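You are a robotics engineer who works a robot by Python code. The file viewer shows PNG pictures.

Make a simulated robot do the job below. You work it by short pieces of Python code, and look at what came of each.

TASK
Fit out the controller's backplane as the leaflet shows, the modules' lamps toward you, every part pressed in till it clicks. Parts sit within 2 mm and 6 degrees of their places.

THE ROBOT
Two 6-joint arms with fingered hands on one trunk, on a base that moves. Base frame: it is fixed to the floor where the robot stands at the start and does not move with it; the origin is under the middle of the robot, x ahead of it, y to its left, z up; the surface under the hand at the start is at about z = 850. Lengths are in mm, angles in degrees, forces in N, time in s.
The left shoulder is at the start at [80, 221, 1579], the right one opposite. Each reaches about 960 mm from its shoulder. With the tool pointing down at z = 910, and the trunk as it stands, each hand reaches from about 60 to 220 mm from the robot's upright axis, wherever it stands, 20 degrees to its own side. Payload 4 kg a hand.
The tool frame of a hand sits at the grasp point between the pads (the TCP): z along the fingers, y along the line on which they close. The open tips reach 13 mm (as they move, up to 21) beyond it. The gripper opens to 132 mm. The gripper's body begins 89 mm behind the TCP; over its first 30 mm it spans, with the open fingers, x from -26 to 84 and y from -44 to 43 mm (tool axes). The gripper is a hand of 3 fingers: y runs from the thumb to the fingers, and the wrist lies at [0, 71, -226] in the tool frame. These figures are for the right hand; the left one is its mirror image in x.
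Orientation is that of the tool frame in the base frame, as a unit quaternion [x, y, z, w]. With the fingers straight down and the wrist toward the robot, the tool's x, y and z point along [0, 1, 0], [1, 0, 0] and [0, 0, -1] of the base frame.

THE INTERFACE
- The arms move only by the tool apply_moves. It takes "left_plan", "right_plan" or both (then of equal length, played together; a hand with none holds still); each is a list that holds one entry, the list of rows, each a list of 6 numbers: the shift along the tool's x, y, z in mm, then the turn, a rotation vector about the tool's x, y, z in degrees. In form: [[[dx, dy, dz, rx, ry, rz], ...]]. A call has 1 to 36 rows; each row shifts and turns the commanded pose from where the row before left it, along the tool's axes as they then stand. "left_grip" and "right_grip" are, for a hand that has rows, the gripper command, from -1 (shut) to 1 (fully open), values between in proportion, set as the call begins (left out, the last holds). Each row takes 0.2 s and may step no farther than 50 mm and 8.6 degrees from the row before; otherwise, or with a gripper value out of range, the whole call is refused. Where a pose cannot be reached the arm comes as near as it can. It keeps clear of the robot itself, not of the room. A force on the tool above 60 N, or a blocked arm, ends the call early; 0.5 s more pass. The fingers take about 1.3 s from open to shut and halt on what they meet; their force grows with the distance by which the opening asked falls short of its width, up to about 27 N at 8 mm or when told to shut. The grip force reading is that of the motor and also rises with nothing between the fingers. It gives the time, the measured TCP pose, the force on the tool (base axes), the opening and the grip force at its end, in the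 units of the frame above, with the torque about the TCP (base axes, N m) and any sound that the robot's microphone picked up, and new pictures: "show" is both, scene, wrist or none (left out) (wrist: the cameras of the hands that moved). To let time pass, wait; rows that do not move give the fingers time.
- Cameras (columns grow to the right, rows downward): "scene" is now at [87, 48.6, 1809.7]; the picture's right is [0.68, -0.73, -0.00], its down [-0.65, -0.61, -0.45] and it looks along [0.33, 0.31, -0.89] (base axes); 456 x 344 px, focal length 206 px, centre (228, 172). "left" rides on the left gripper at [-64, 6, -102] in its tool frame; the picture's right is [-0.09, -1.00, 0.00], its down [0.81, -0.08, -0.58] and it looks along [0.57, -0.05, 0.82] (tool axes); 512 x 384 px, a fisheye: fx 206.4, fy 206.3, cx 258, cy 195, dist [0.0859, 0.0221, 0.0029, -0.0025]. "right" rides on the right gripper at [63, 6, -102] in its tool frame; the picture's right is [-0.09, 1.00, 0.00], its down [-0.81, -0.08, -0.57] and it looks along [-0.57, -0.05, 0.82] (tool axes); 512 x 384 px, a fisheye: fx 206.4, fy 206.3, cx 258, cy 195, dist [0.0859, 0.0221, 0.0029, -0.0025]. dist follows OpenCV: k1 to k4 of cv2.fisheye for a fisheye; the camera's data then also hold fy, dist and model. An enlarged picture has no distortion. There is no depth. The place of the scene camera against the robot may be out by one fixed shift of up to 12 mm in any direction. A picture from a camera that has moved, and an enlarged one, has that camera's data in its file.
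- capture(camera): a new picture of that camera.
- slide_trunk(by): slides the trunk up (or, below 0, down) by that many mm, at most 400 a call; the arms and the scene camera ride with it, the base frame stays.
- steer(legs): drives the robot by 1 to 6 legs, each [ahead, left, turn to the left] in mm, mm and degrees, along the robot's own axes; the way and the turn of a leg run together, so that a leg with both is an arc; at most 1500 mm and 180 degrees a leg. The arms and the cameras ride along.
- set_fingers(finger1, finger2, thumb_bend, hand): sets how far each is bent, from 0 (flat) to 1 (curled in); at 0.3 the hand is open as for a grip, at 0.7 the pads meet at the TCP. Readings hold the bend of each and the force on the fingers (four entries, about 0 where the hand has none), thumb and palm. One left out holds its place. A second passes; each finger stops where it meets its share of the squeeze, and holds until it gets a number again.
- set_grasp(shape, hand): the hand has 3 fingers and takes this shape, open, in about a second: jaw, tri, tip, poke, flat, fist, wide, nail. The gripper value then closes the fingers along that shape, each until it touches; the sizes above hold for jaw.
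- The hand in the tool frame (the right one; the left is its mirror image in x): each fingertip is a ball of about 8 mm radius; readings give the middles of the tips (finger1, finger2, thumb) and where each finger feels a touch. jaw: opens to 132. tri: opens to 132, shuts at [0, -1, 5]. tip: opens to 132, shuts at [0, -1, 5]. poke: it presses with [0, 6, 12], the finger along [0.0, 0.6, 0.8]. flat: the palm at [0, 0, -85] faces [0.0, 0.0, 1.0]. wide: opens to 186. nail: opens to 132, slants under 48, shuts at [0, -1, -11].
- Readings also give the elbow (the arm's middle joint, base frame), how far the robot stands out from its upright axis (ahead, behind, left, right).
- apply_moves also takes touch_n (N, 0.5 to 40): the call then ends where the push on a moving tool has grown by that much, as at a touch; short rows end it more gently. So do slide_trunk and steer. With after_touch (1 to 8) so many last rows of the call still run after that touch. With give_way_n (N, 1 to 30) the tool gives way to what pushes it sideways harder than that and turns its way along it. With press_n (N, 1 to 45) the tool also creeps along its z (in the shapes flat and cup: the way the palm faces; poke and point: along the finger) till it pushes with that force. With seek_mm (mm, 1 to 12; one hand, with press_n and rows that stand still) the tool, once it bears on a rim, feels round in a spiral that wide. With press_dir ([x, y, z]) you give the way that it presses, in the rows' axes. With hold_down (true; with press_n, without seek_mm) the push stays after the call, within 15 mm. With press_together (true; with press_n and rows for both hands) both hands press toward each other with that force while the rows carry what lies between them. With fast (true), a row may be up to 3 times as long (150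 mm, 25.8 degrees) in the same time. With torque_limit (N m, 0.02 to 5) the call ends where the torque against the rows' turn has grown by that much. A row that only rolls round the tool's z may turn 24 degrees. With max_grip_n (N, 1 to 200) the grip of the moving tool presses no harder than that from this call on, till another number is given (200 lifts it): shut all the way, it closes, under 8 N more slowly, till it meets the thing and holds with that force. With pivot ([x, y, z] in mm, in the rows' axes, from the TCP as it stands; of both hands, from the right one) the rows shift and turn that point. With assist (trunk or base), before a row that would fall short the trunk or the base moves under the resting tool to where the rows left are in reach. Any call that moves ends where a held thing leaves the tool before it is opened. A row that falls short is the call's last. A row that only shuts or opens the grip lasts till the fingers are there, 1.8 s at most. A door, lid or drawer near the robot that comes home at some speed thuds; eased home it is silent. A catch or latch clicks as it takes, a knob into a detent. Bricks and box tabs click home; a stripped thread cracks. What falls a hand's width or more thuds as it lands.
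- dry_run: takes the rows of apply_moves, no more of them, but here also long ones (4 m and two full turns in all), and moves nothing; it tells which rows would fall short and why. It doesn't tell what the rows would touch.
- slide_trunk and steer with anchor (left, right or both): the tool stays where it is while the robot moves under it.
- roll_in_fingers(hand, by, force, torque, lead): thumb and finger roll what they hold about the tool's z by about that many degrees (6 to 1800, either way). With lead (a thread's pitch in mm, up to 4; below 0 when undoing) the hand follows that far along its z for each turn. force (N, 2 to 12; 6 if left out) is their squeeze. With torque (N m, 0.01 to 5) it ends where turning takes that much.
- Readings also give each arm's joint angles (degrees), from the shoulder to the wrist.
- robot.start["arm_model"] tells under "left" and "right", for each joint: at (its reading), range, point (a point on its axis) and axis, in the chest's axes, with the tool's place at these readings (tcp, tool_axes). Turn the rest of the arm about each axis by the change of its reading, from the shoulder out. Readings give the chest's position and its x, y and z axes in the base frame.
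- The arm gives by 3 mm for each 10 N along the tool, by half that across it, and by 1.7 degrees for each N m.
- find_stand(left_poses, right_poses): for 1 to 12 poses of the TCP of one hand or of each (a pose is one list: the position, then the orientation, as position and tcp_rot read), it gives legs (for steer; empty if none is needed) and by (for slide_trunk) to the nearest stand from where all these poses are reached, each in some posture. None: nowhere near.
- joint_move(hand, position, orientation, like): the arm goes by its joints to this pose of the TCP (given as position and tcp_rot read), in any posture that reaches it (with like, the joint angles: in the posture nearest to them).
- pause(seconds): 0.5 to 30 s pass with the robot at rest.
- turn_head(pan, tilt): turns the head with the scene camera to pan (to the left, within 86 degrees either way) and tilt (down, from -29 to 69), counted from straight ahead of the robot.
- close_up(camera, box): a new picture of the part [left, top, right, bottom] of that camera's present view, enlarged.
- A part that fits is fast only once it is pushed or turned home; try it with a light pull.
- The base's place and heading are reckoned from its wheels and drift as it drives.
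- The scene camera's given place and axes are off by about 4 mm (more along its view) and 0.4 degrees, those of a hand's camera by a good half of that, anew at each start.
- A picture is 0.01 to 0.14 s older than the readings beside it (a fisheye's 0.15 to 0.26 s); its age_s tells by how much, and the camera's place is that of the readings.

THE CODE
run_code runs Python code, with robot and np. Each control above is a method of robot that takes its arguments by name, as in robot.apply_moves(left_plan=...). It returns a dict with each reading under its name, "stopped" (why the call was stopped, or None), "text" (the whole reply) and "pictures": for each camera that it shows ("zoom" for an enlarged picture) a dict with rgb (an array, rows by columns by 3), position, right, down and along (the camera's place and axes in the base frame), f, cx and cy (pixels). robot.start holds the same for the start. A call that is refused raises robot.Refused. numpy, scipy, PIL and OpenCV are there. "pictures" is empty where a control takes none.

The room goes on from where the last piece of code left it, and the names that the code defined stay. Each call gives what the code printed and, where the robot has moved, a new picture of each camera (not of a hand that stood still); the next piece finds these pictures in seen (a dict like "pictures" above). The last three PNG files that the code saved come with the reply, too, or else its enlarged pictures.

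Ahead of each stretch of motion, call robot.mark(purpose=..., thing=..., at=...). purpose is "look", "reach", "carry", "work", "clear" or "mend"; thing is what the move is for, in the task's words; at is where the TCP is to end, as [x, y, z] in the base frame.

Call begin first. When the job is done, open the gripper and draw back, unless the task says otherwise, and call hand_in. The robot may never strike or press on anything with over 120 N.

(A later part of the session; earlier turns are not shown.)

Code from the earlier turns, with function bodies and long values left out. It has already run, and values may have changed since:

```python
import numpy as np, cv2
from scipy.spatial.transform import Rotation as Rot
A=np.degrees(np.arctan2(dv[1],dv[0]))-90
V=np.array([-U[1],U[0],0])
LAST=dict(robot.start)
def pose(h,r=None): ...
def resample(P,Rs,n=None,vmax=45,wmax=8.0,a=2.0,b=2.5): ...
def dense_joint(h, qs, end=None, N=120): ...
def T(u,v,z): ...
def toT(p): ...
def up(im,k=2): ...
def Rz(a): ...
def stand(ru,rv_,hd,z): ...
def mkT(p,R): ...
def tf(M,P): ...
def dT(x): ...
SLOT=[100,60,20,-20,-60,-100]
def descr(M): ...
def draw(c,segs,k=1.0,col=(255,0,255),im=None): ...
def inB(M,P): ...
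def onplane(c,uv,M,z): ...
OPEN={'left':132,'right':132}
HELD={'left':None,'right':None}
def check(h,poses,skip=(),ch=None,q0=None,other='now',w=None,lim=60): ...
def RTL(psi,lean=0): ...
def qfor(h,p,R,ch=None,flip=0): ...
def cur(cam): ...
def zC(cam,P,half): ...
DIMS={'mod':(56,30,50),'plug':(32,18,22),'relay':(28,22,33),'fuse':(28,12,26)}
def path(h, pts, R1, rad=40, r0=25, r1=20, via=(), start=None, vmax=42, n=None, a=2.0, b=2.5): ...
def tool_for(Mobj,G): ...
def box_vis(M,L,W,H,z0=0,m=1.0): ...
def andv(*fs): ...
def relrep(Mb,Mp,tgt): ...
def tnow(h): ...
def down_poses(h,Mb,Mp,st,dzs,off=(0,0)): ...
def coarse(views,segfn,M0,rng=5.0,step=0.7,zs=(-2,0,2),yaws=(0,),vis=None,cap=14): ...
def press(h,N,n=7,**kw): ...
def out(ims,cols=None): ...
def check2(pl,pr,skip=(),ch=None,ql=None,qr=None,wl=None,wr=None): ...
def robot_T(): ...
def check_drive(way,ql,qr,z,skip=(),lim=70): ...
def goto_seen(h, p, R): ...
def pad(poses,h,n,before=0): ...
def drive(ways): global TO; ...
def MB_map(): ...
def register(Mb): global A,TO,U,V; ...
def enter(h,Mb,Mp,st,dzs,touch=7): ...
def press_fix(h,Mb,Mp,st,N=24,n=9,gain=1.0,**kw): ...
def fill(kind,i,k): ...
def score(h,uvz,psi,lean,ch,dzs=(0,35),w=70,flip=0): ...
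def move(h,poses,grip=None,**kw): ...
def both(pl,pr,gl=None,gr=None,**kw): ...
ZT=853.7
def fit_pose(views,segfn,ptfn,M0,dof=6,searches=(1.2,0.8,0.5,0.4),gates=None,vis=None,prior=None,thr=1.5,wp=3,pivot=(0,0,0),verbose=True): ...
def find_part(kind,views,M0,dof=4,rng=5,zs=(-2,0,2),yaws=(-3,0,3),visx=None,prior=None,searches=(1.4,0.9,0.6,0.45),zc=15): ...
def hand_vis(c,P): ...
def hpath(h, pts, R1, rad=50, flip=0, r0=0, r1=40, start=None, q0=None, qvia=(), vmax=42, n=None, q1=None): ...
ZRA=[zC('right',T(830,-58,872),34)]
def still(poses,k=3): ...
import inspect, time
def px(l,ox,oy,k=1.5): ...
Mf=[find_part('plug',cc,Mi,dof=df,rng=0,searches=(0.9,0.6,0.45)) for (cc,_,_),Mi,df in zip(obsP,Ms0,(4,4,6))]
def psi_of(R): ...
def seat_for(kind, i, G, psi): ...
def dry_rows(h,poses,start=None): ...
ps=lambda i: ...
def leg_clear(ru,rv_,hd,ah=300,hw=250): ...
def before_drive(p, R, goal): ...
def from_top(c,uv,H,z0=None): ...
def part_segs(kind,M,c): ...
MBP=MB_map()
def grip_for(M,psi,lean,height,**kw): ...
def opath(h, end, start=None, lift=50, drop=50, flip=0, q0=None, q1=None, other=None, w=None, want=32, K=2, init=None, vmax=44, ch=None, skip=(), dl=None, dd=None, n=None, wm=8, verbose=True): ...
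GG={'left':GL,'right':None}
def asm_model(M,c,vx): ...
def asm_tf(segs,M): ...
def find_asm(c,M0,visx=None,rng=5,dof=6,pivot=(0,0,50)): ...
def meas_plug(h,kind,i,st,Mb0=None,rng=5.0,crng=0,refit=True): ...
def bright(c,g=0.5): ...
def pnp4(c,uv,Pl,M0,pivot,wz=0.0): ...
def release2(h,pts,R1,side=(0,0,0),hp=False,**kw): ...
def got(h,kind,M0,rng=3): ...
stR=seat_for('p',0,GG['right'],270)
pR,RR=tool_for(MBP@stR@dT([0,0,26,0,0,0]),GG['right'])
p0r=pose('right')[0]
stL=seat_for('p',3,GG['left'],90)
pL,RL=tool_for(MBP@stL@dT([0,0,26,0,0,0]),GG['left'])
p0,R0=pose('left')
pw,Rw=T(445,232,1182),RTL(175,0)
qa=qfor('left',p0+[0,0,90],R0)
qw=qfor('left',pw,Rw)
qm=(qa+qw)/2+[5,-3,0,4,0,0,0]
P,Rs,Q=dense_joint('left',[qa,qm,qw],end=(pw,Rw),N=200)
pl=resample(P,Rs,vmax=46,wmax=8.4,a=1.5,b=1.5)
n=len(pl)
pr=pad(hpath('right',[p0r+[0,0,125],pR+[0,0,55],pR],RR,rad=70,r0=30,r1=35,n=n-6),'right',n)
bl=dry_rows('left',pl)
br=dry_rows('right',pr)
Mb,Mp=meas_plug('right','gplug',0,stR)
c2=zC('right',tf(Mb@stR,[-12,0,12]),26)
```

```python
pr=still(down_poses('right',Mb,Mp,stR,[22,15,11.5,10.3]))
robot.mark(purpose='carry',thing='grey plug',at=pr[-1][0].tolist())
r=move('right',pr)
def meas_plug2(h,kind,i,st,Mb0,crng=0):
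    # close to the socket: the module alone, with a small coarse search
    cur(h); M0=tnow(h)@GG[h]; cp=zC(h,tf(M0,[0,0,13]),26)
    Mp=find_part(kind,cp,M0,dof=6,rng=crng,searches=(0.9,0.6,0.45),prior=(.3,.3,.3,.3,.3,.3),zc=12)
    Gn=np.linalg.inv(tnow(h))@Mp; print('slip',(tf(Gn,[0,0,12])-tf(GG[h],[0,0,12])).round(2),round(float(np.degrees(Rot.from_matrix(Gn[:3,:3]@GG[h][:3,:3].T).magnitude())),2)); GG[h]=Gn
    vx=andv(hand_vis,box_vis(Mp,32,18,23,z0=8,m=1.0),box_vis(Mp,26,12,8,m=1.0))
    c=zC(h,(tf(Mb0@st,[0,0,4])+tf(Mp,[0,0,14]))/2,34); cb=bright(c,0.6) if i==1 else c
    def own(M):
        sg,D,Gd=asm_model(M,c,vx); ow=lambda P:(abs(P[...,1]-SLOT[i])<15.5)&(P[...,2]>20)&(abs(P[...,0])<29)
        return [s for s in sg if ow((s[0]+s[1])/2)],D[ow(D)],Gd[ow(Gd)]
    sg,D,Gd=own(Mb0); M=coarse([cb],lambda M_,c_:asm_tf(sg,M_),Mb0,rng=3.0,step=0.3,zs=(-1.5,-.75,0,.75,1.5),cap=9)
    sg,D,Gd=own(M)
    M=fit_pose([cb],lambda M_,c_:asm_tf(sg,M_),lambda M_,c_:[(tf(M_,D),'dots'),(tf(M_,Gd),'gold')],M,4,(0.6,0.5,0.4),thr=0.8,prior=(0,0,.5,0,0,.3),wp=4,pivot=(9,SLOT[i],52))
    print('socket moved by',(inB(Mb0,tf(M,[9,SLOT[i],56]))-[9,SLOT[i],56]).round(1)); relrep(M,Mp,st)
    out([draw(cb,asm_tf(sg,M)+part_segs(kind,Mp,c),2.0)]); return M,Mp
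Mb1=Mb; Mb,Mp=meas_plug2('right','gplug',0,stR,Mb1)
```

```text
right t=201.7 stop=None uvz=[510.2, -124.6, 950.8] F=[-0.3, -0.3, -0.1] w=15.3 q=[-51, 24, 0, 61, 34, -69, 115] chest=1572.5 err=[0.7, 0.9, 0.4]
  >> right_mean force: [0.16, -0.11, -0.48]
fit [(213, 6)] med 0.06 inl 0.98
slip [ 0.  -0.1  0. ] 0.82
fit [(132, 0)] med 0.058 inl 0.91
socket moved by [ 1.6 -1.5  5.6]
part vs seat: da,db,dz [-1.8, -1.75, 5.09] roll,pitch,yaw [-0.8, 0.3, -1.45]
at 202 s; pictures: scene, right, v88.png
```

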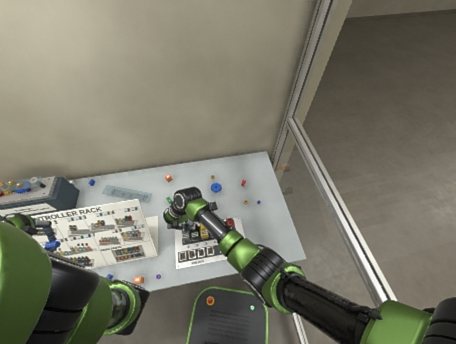

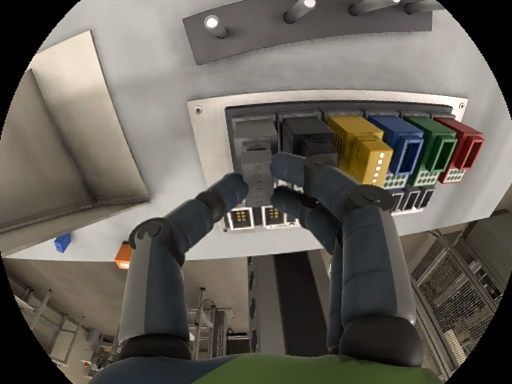

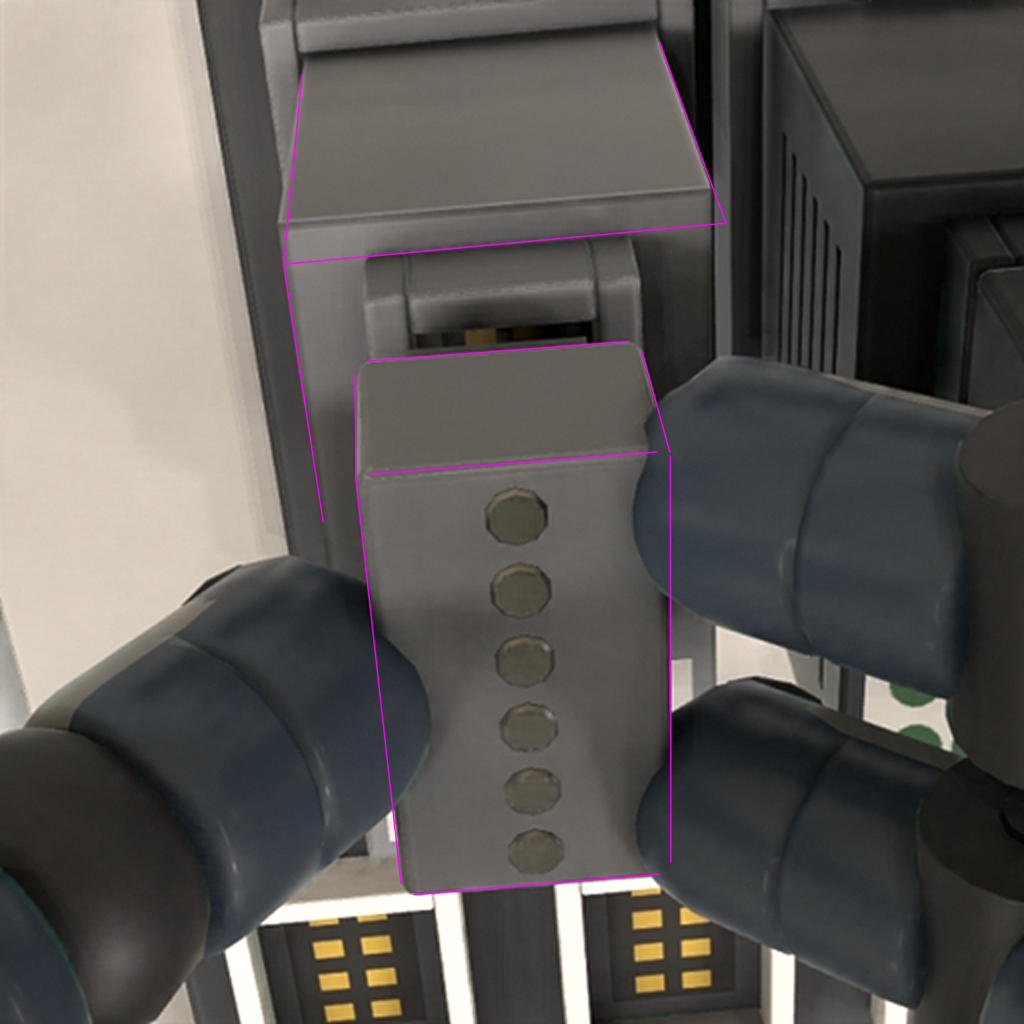

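```python
_mp2=meas_plug2
def sock_corners(i,s=1):
    b0=SLOT[i]; return [[28,b0+15*s,51.9],[28,b0-15*s,51.9],[25.1,b0+9.2*s,59.75],[25.1,b0-9.2*s,59.75],[25.1,b0+9.2*s,51.9],[25.1,b0-9.2*s,51.9],[22.3,b0+6.4*s,59.75],[22.3,b0-6.4*s,59.75]]
CL=zC('right',(tf(Mb1@stR,[0,0,4])+tf(Mp,[0,0,14]))/2,34)
Mb=pnp4(CL,px([(279,224),(711,189),(365,299),(639,279),(366,259),(633,238),(412,333),(592,319)],0,0,2.0),sock_corners(0),Mb1,(9,100,56),wz=0.7)
print('socket moved by',(inB(Mb1,tf(Mb,[9,100,56]))-[9,100,56]).round(1)); relrep(Mb,Mp,stR)
sg,D,Gd=asm_model(Mb,CL,hand_vis); out([draw(CL,asm_tf(sg,Mb),2.0)])
```

```text
res px [0.1, -1.1, -1.0, -0.2, 0.6, 1.0, -0.1, 0.4, 0.4, -1.9, -3.0, -1.5, -0.3, 1.7, 3.3, 1.4, 0.1]
socket moved by [ 2.1 -0.8  0.1]
part vs seat: da,db,dz [-1.22, -1.09, 10.62] roll,pitch,yaw [-0.8, 0.3, -0.52]
at 202 s; pictures: v89.png
```

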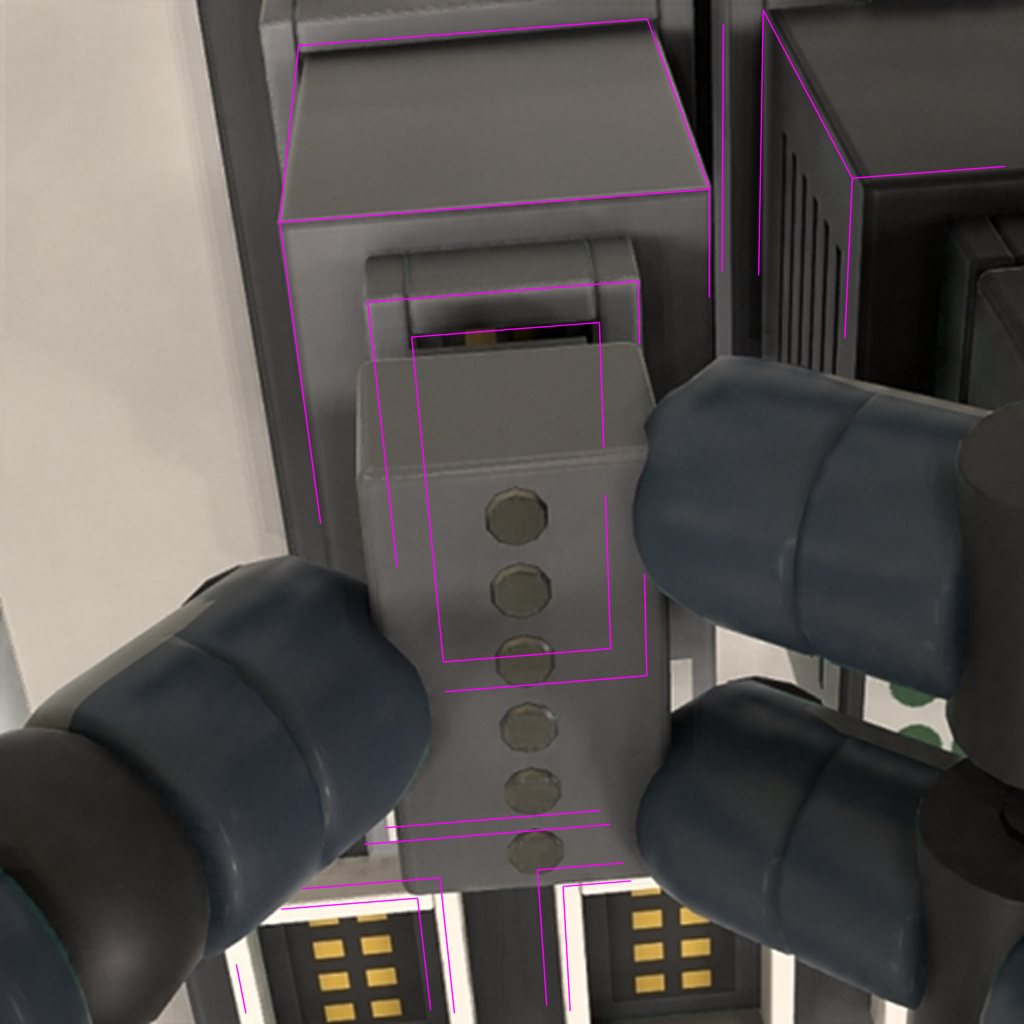

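```python
print(stR[:3,:3].round(),inB(Mb,Mp[:3,3]).round(2),'cam',inB(Mb,CL['position']).round(1))
print('foot edge',onplane(CL,px([(411,351),(585,338)],0,0,2.0),Mb,51.9+10.6+0.8).round(2).tolist())
print('head lower edge',onplane(CL,px([(372,361),(630,342)],0,0,2.0),Mb,51.9+10.6+8.3).round(2).tolist())
print('inner rim',onplane(CL,px([(412,333),(592,319)],0,0,2.0),Mb,59.75).round(2).tolist())
out([up(CL['rgb'][100:210,160:340],8)])
```

```text
[[-1. -0.  0.]
 [ 0. -1.  0.]
 [ 0.  0.  1.]] [ 10.2 101.1  62.5] cam [ 79.2 102.9 184.5]
foot edge [[22.89, 106.42, 63.3], [22.85, 94.81, 63.3]]
head lower edge [[25.9, 108.69, 70.8], [25.83, 92.5, 70.8]]
inner rim [[22.55, 106.34, 59.75], [22.55, 94.05, 59.75]]
at 202 s; pictures: v90.png
```

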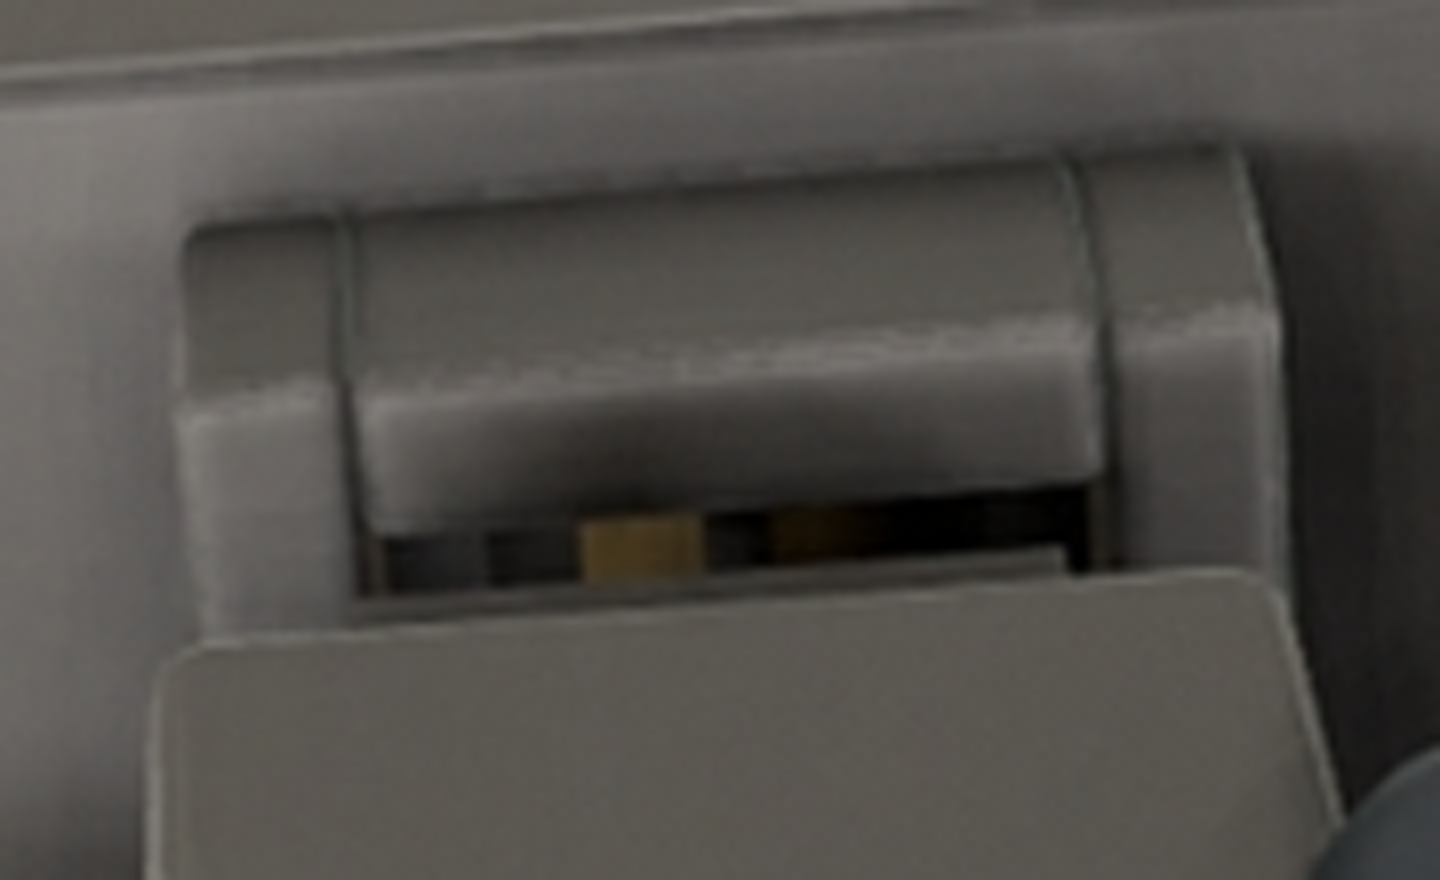

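```python
Mb=Mb@dT([0.4,0.4,0,0,0,0])
robot.mark(purpose='work',thing='grey plug',at=(pose('right')[0]-[0,0,10]).tolist())
r,est=enter('right',Mb,Mp,stR,[10,8,6,4],touch=6)
if est<7:
    r=press('right',21,n=8)
cur('right'); c2=zC('right',tf(Mb@stR,[-5,0,10]),32); out([up(c2['rgb'],2)])
print(LAST['right_finger forces'],LAST['right_fingertips'])
```

```text
right t=203.4 stop=stopped in row 4 (right hand): the force on the tool changed by as much as was asked; the  uvz=[508.9, -125.1, 948.2] F=[0.4, -0.3, 2.5] w=15.0 q=[-52, 25, 0, 60, 34, -69, 114] chest=1572.4 err=[-0.6, -0.1, 4.0]
est dz 8.0
[9.4, 11.0, 0.0, 0.0, 20.1, 0.1] [[12.7, 14.9, 4.5], [-12.4, 13.8, 5.3], [0.4, -13.7, 2.7]]
at 203 s; pictures: scene, right, v91.png
```

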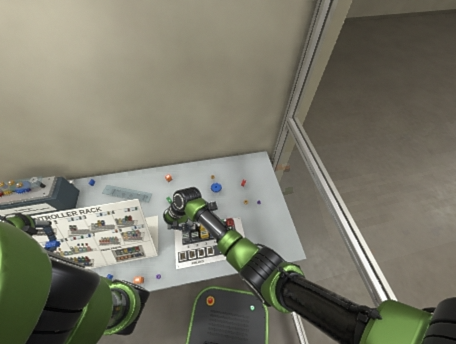

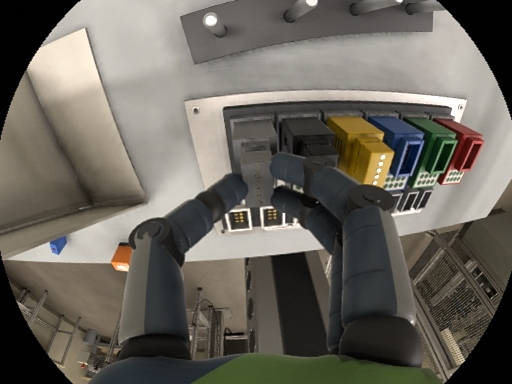

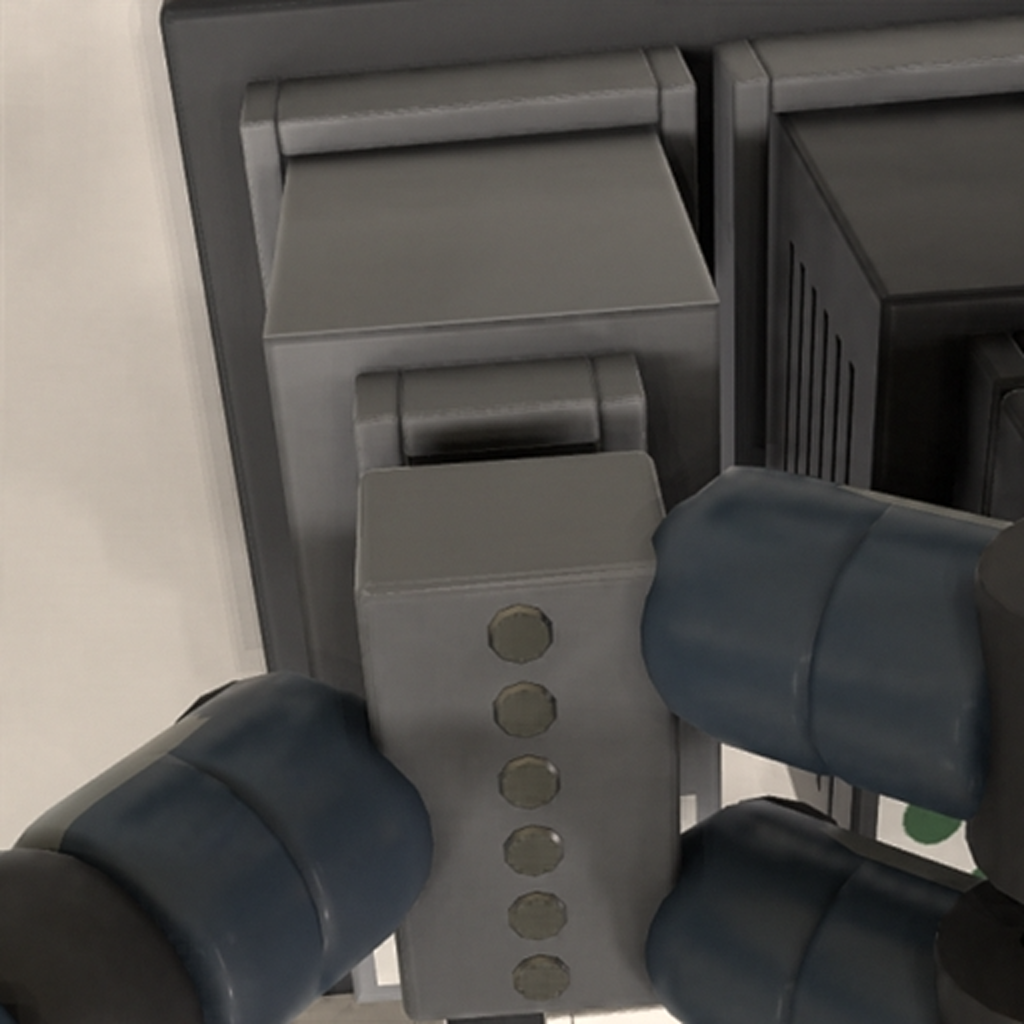

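```python
def meas_click(h,kind,i,st,Mb0,c,pts,k=2.0,s=1,wz=0.7,use=None):
    M0=tnow(h)@GG[h]; cp=zC(h,tf(M0,[0,0,13]),26)
    Mp=find_part(kind,cp,M0,dof=6,rng=0,searches=(0.9,0.6,0.45),prior=(.3,.3,.3,.3,.3,.3),zc=12); GG[h]=np.linalg.inv(tnow(h))@Mp
    Pl=np.array(sock_corners(i,s))[:len(pts)] if use is None else np.array(sock_corners(i,s))[use]
    Mb=pnp4(c,px(pts,0,0,k),Pl,Mb0,(9,SLOT[i],56),wz=wz); print('socket moved by',(inB(Mb0,tf(Mb,[9,SLOT[i],56]))-[9,SLOT[i],56]).round(1)); relrep(Mb,Mp,st)
    print('foot in B',(inB(Mb,tf(Mp,[[13,6,.8],[13,-6,.8],[-13,6,.8],[-13,-6,.8]]))-[9,SLOT[i],59.75]).round(1).tolist())
    return Mb,Mp
Mb2,Mp2=meas_click('right','gplug',0,stR,Mb,c2,[(263,341),(719,302),(355,420),(645,396),(356,375),(636,353),(406,459),(598,444)])
out([up(c2['rgb'][170:270,160:345],8)])
```

```text
fit [(227, 5)] med 0.068 inl 0.95
res px [0.2, -1.2, -0.6, -0.3, 0.8, 1.5, -0.0, 1.6, 0.2, -0.9, -2.3, -1.2, -0.6, 0.5, 2.3, -0.3, 0.6]
socket moved by [-1.  -0.2  0.9]
part vs seat: da,db,dz [-0.7, -0.37, 7.33] roll,pitch,yaw [0.38, 0.4, -0.44]
foot in B [[-12.4, -5.5, 0.2], [-12.3, 6.5, 0.2], [13.6, -5.7, 0.4], [13.7, 6.3, 0.3]]
at 203 s; pictures: v92.png
```

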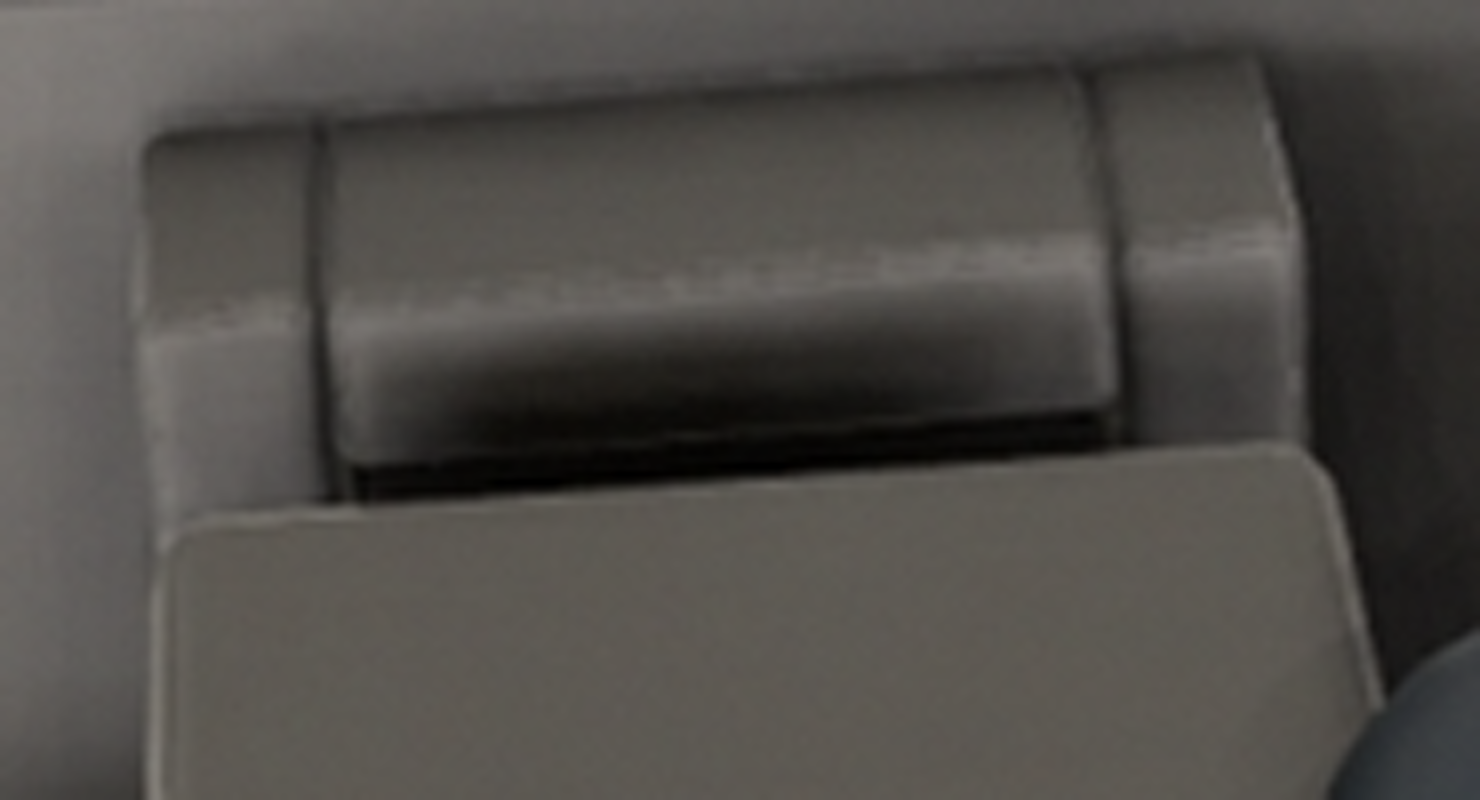

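```python
r=press_fix('right',Mb2,Mp2,stR,N=21,n=9,gain=0.4)
cur('right'); c2=zC('right',tf(Mb@stR,[-5,0,10]),32); out([up(c2['rgb'],2)])
print(LAST['right_finger forces'],LAST['right_fingertips'])
```

```text
right t=205.4 stop=None uvz=[510.4, -125.5, 940.8] F=[0.6, -2.0, 19.4] w=17.0 q=[-51, 26, 0, 56, 35, -68, 113] chest=1572.3
  >> right_mean force: [0.22, -1.75, 15.63]
  >> heard: snap
[11.8, 14.5, 0.0, 0.1, 23.9, 0.1] [[11.9, 16.0, 4.4], [-12.7, 15.1, 4.0], [-0.2, -13.4, 2.6]]
at 205 s; pictures: scene, right, v93.png
```

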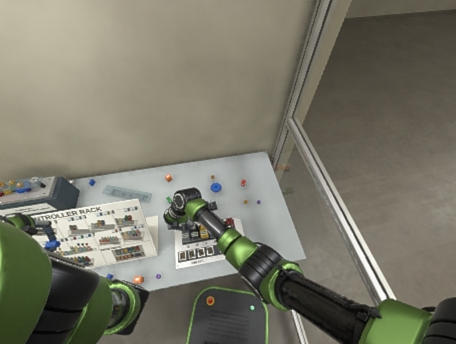

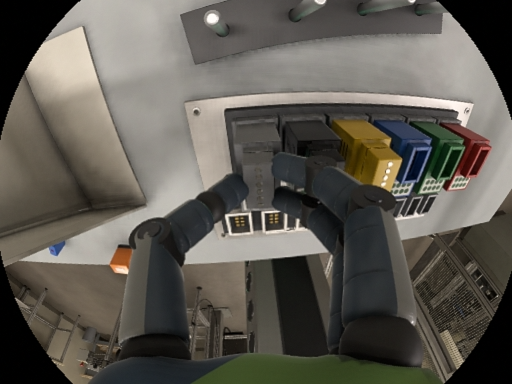

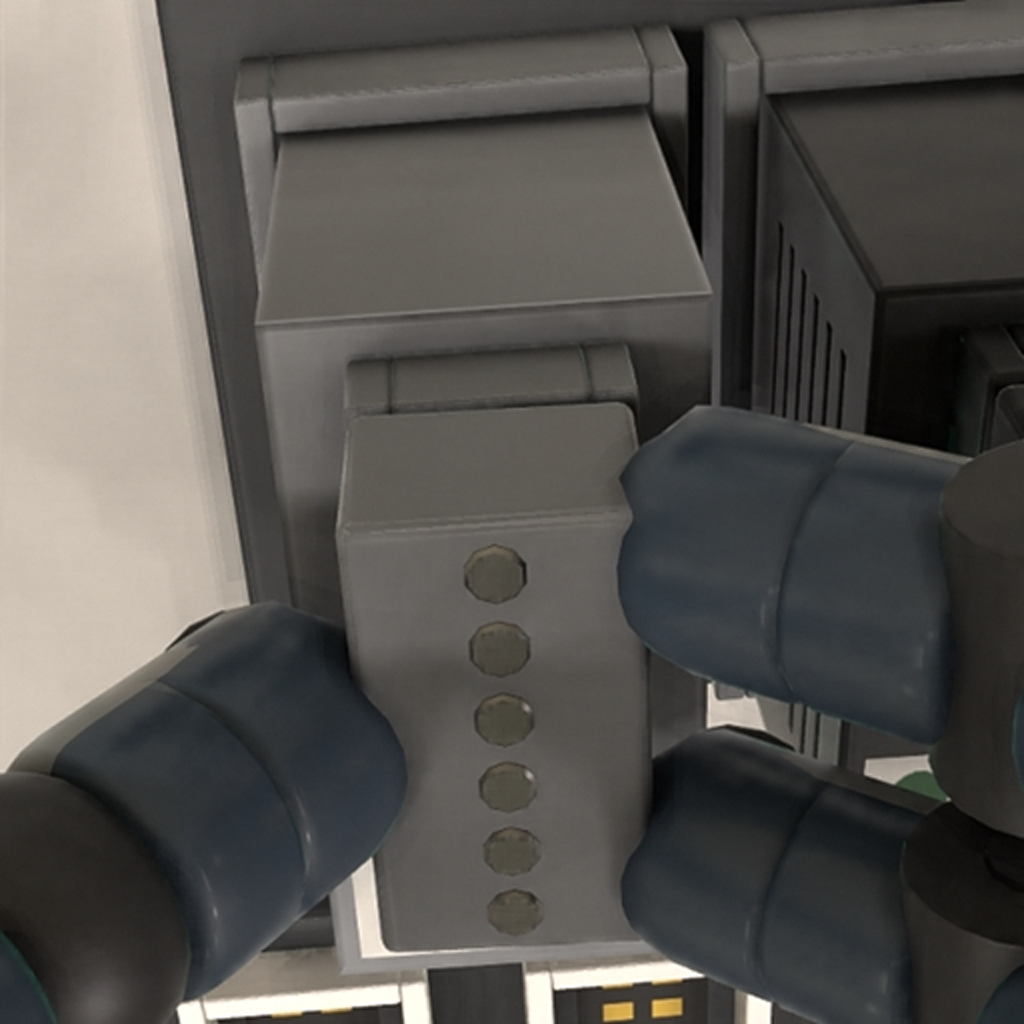

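```python
fill('p',0,'plug'); HELD['right']=None
u0,v0,h0=robot_T()
for z_ in (1500,1470,1440,1410):
    ch=stand(u0,v0,h0,z_)
    print(z_,'red',[round(score('right',(724,-447,873),236,ln,ch,(0,45))[0]) for ln in (0,-6,-12)],'seat6',[round(score('right',ps(5),270,ln,ch,(0,40))[0]) for ln in (0,-6,-12)],
      'green',round(score('left',(695,-54,873),117,0,ch,(0,45,120))[0]),'seat5',round(score('left',ps(4),90,0,ch,(0,60))[0]),'A',[round(score('left',(830,-59,883),213,ln,ch,(0,45))[0]) for ln in (6,0,-6)])
cur('left'); zz=robot.close_up(camera='left',box=[375,185,415,245])['pictures']['zoom']
cur('scene'); s1=zC('scene',T(724,-447,866),40); s2=zC('scene',T(760,-57,866),100)
out([s1['rgb'],s2['rgb']])
print(descr(Mf[0]),descr(Mf[1]))
```

```text
1500 red [-99, 0, 5] seat6 [17, 21, 26] green 22 seat5 24 A [7, 11, 15]
1470 red [0, 5, 10] seat6 [14, 18, 22] green 18 seat5 20 A [13, 17, 21]
1440 red [5, 10, 15] seat6 [10, 14, 18] green 14 seat5 15 A [18, 22, 26]
1410 red [9, 15, 20] seat6 [7, 10, 14] green 11 seat5 11 A [22, 27, 30]
([690.87, -49.62, 854.01], [-152.45, 0.0, 0.0]) ([720.68, -442.74, 853.91], [-33.85, 0.0, 0.0])
at 205 s; pictures: v94.png
```

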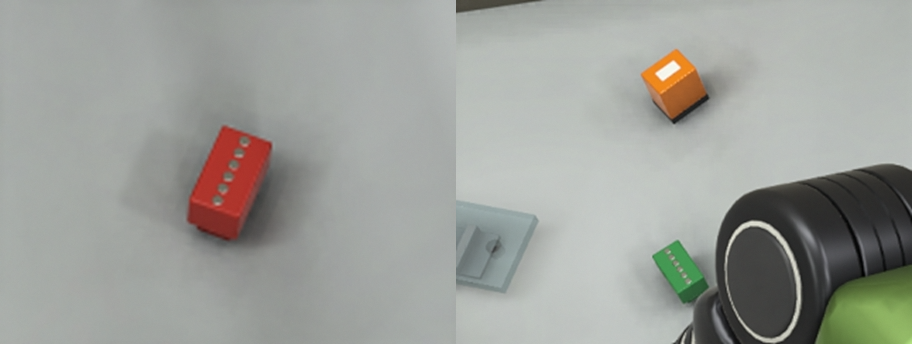

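```python
S2=(212,-250,8); via=(82,-238,2)
for a,b in ((robot_T(),via),(via,S2)): print([round(leg_clear(*(np.array(a)+(np.array(b)-a)*k))[0]) for k in np.linspace(0,1,6)])
ch=stand(*S2,1573)
for ln in (0,-5,-10): print(ln,'green',round(score('right',(693,-52,873),297.5,ln,ch,(0,45,120))[0]),'seat5',round(score('right',ps(4),270,ln,ch,(0,60))[0]),'red',round(score('right',(722,-445,873),236,ln,ch,(0,45))[0]),'seat6',round(score('right',ps(5),270,ln,ch,(0,60))[0]),'A',round(score('left',(830,-59,883),213,ln,ch,(0,45))[0]),'seat4',round(score('left',ps(3),90,6,ch,(0,60))[0]))
Mgr=mkT(T(693,-52,ZT),Rz(A+27.5)); pg,Rg=grip_for(Mgr,297,-6,19.5)
p1,R1=before_drive(pg+[0,0,112],Rg,S2); print(toT(p1).round(),psi_of(R1)); p0=pose('right')[0]
pr=release2('right',[p0+[0,0,55],p1],R1,side=(0,1.2),rad=35,r0=35,r1=5)
Q=check('right',pr,w=22,lim=25); print(dry_rows('right',pr)); OPEN['right']=22
check_drive([robot_T(),via,S2],np.array(LAST['left_joint angles']),Q[-1],1573)
```

```text
[64, 45, 37, 44, 63, 83]
[83, 84, 85, 84, 82, 79]
0 green 2 seat5 24 red 17 seat6 22 A 8 seat4 31
-5 green 7 seat5 22 red 14 seat6 20 A 11 seat4 31
-10 green 11 seat5 21 red 11 seat6 19 A 13 seat4 31
[ 585. -276.  990.] 270.7007993068007
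right rows 9 bad [] end q [-33.0, 20.0, 0.0, 73.0, 38.0, -79.0, 98.0] minmargin 35.5 {'m0': (8, 0), 'mf0': (0, 0), 'm1': (12, 0), 'mf1': (12, 0), 'p1': (6, 0), 'p0': (-6, 1)}
([], '')
{('r', 'pins'): (38, [73.0, -236.0, -11.0]), ('r', 'mf4'): (66, [67.0, -236.0, -19.0]), ('r', 'mf5'): (70, [67.0, -236.0, -19.0]), ('r', 'p2'): (64, [73.0, -236.0, -11.0]), ('r', 'p1'): (63, [78.0, -237.0, -3.0]), ('r', 'p0'): (59, [82.0, -238.0, 2.0]), ('r', 'leaf'): (32, [131.0, -242.0, 4.0]), ('r', 'mf0'): (68, [82.0, -238.0, 2.0])}
at 205 s; pictures: scene
```

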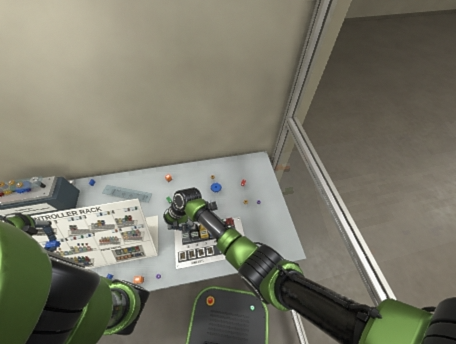

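```python
S2=(218,-250,8); p1,R1=before_drive(pg+[0,0,118]-V*14,Rg,S2)
pr=release2('right',[p0+[0,0,55],p1],R1,side=(0,1.2),rad=35,r0=35,r1=5)
robot.mark(purpose='clear',thing='grey plug',at=p1.tolist())
r=move('right',pr,grip=22)
if not r['stopped']:
    robot.mark(purpose='reach',thing='green plug',at=(pg+[0,0,118]).tolist())
    r=drive([via,S2])
    cur('right'); cg=zC('right',T(693,-52,866),36); cb=zC('right',tf(MBP,[0,0,50]),120); out([cg['rgb'],up(cb['rgb'],1.6)])
```

```text
right t=207.7 stop=None uvz=[571.5, -286.7, 992.6] F=[1.1, -0.3, -0.9] w=22.3 q=[-32, 17, 0, 79, 38, -82, 99] chest=1572.6 err=[-1.8, -1.0, -3.1]
legs [[15.0, -0.0, 21.0], [134.0, -24.0, 6.0]] stop None t 211.0 at [ 214.  -249.3    6.8]
now [ 214.  -249.6    6.8]
at 211 s; pictures: scene, right, left, v95.png
```

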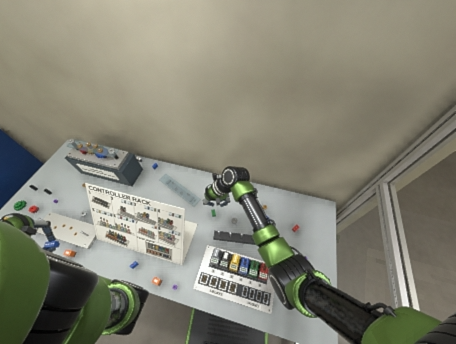

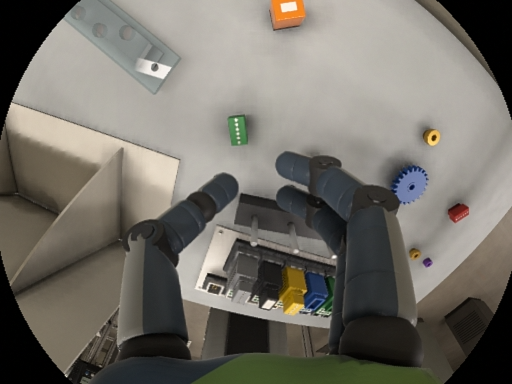

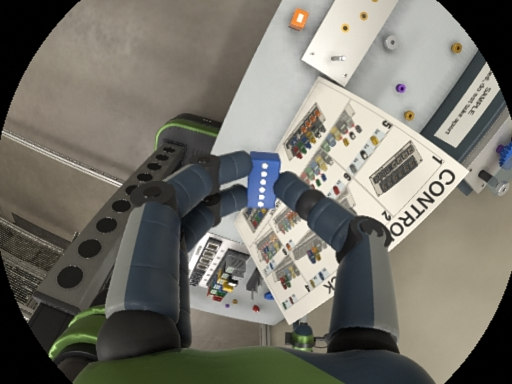

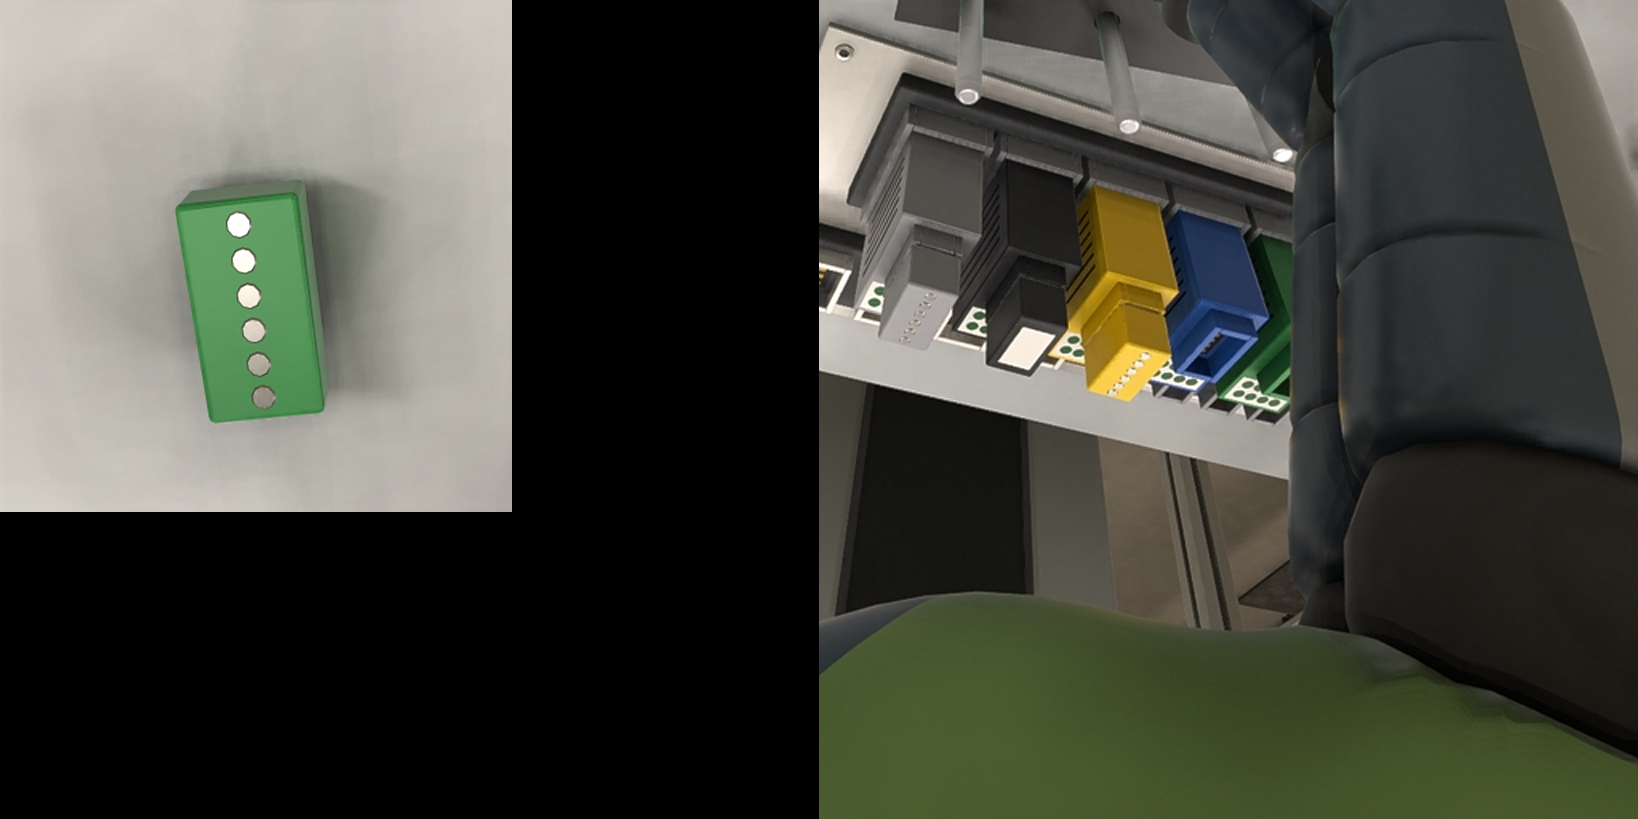

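```python
Mgr=find_part('plug',cg,from_top(cg,[(176,205),(298,192),(326,412),(209,423)],23),dof=4,rng=0,prior=(0,0,.3,0,0,0)); print(descr(Mgr))
Mb,sg=find_asm(cb,MBP,None,rng=9,dof=4); print(descr(Mb))
cz=zC('right',tf(Mb,[20,55,62]),50)
cra=zC('right',T(828,-55,870),36); crp=zC('right',T(722,-445,866),45)
out([draw(cb,sg,1.6),up(cz['rgb'],2)]); out([up(cra['rgb'],1.6),up(crp['rgb'],1.6)])
```

```text
top size [31.9, 18.0]
fit [(249, 6)] med 0.072 inl 0.97
([691.74, -52.17, 856.96], [-152.78, 0.0, 0.0])
fit [(483, 8)] med 0.248 inl 0.53
([495.51, -225.78, 869.94], [-0.53, 0.0, 0.0])
at 211 s; pictures: v97.png
```

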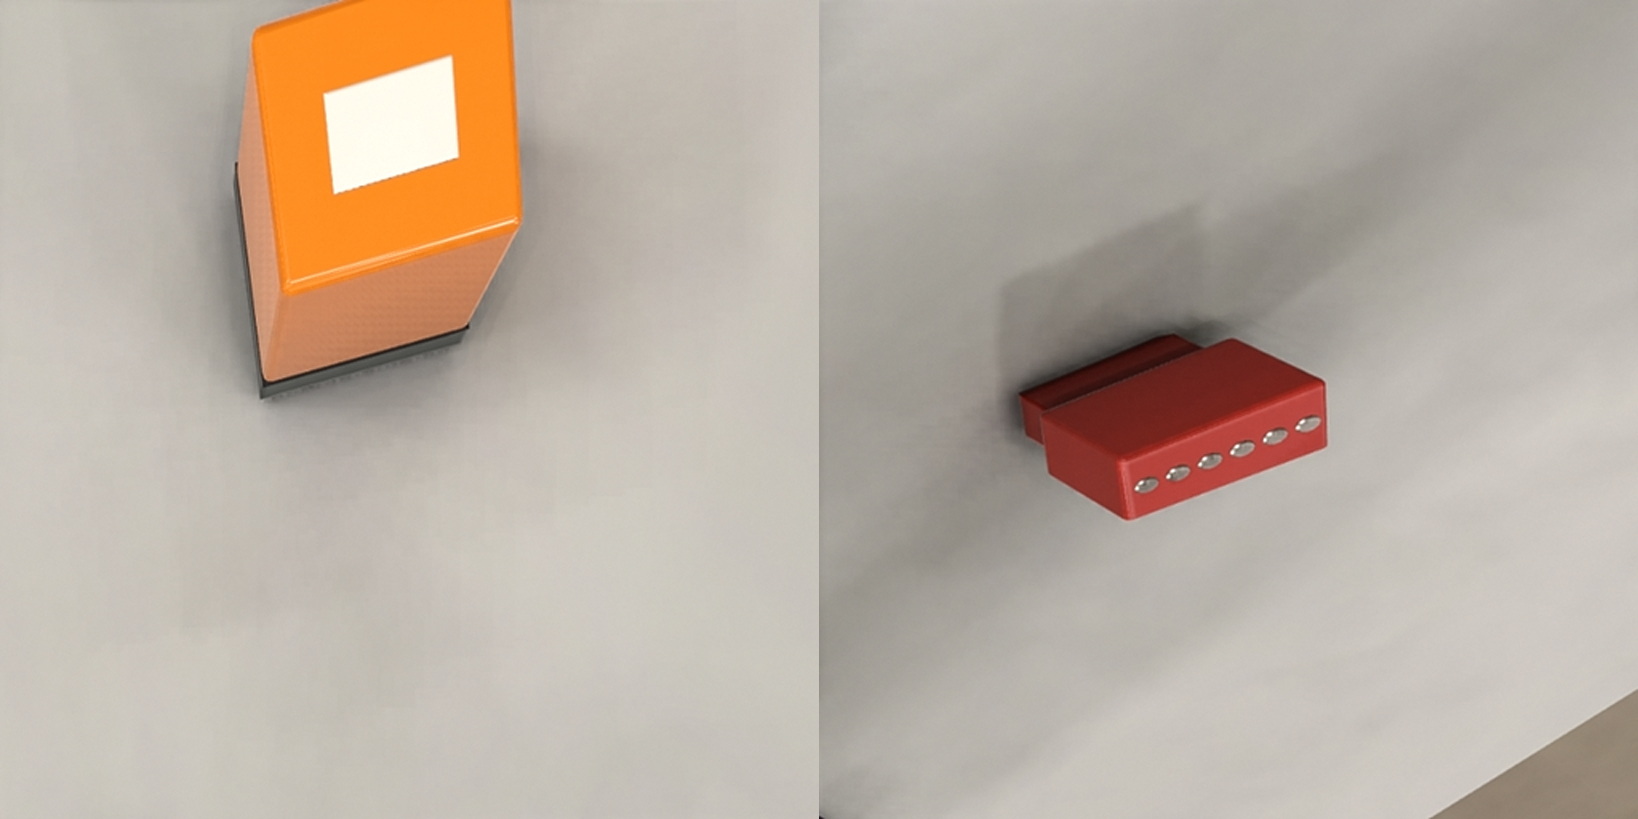

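```python
cA=ZRA if isinstance(ZRA,dict) else ZRA[0]
cra=zC('right',T(830,-54,884),36)
out([up(cz['rgb'],1.9),up(cA['rgb'],1.9),up(cra['rgb'],1.9),draw(cb,sg,1.9)],2)
```

```text
at 211 s; pictures: v98.png
```

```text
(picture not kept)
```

```python
register(Mb); MBP=MB_map()
pg,Rg=grip_for(Mgr@dT([0,0,-1.5,0,0,0]),297,-6,19.5); pg1,Rg1=goto_seen('right',pg,Rg)
pr=still(path('right',[pg1+[0,0,55],pg1],Rg1,r0=0,r1=45,vmax=26),2)
check('right',pr,w=36,lim=45); b=dry_rows('right',pr); print(b)
if not b[0]:
    robot.mark(purpose='reach',thing='green plug',at=pg1.tolist())
    r=move('right',pr,grip=36)
    def around(h,kind,M0,rng=4):
        L,W,H=DIMS[kind]; cur(h); c=zC(h,tf(M0,[0,0,H*0.55]),29 if H<30 else 33); M=find_part(kind,c,M0,dof=4,rng=rng,zc=H/2,zs=(-3,-1.5,0,1.5,3)); print(descr(M))
        print('tips in part',inB(np.linalg.inv(tnow(h))@M,np.array(LAST[h+'_fingertips'],float)).round(1).tolist())
        return M,draw(c,part_segs(kind,M,c),1.2)
    Mgr2,im=around('right','plug',Mgr); out([im])
```

```text
registered: map was off by [-5.5  4.7] -0.03 robot [ 219.4 -254.5    6.8]
right rows 9 bad [] end q [-34.0, 25.0, 0.0, 45.0, 43.0, -62.0, 84.0] minmargin 34.7 {'leaf': (38, 6), 'table': (10, 6)}
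([], '')
right t=212.9 stop=None uvz=[696.3, -57.6, 879.0] F=[0.3, 0.0, 0.0] w=35.8 q=[-34, 24, 0, 48, 43, -63, 84] chest=1572.2 err=[0.9, 0.1, 0.7]
  >> right_mean force: [-0.29, 0.06, -0.31]
fit [(247, 6)] med 0.05 inl 1.0
([698.1, -57.0, 853.28], [-152.68, 0.0, 0.0])
tips in part [[-10.6, 26.6, 21.6], [13.2, 27.3, 19.0], [2.1, -26.4, 21.0]]
at 213 s; pictures: scene, right, v99.png
```

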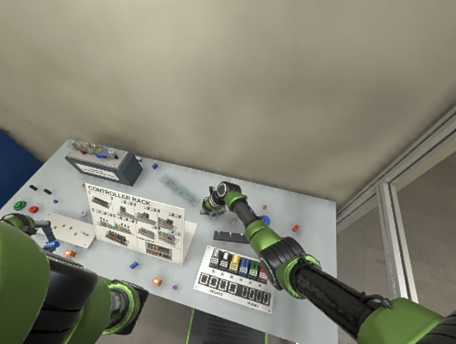

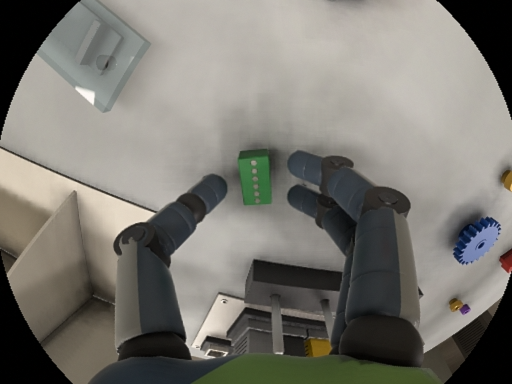

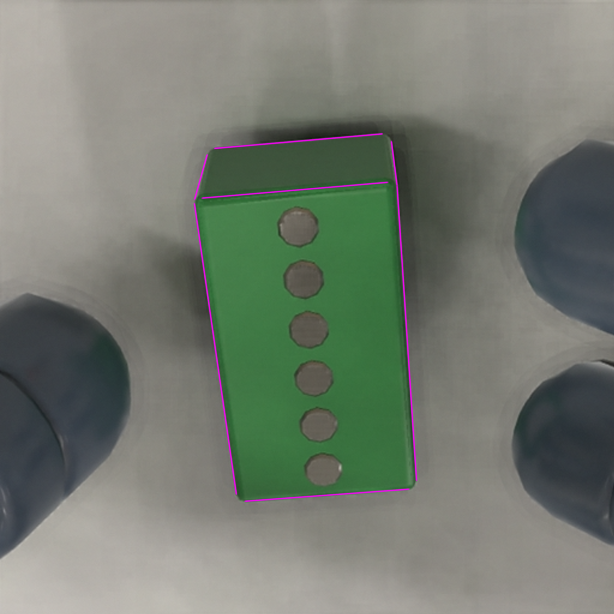

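```python
pg,Rg=grip_for(Mgr2,297,-6,19.0); pg1,Rg1=goto_seen('right',pg,Rg); print((pg1-pose('right')[0]).round(1))
robot.mark(purpose='reach',thing='green plug',at=pg1.tolist())
r=move('right',[(pg1,Rg1)]*4,grip=0); OPEN['right']=r['right_grip_width']
out([got('right','plug',Mgr2)])
stR=seat_for('p',4,GG['right'],270); pR,RR=tool_for(MBP@stR@dT([0,0,26,0,0,0]),GG['right']); p0r=pose('right')[0]
pr=still(path('right',[p0r+[0,0,135],pR+[0,0,48],pR],RR,rad=55,r0=50,r1=30,vmax=42))
check('right',pr,lim=40); print(dry_rows('right',pr))
```

```text
[ 0.   1.2 -1.7]
right t=215.0 stop=None uvz=[697.6, -58.4, 877.7] F=[-0.3, -0.8, -0.7] w=15.4 q=[-34, 25, 0, 47, 43, -62, 84] chest=1572.2 err=[0.5, -1.7, 0.4]
  >> right_mean force: [0.16, -0.13, 0.22]
fit [(217, 6)] med 0.056 inl 0.97
([697.61, -58.7, 857.52], [-154.14, 0.21, -4.37]) tips in part [[-13.7, 13.9, 18.2], [10.9, 14.6, 16.7], [-0.8, -13.7, 16.7]] [10.1, 11.0, 0.0, 0.0, 21.2, 0.0] [[11.9, 16.4, 5.5], [-12.7, 16.3, 4.6], [-0.1, -11.6, 3.7]]
right rows 16 bad [] end q [-30.0, -27.0, 0.0, 119.0, 28.0, -68.0, 119.0] minmargin 22.7 {'table': (16, 0), 'm3': (30, 12), 'mf3': (27, 12), 'm4': (24, 12), 'mf4': (16, 12), 'm5': (30, 12), 'mf5': (28, 12)}
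([], '')
at 215 s; pictures: scene, right, v100.png
```

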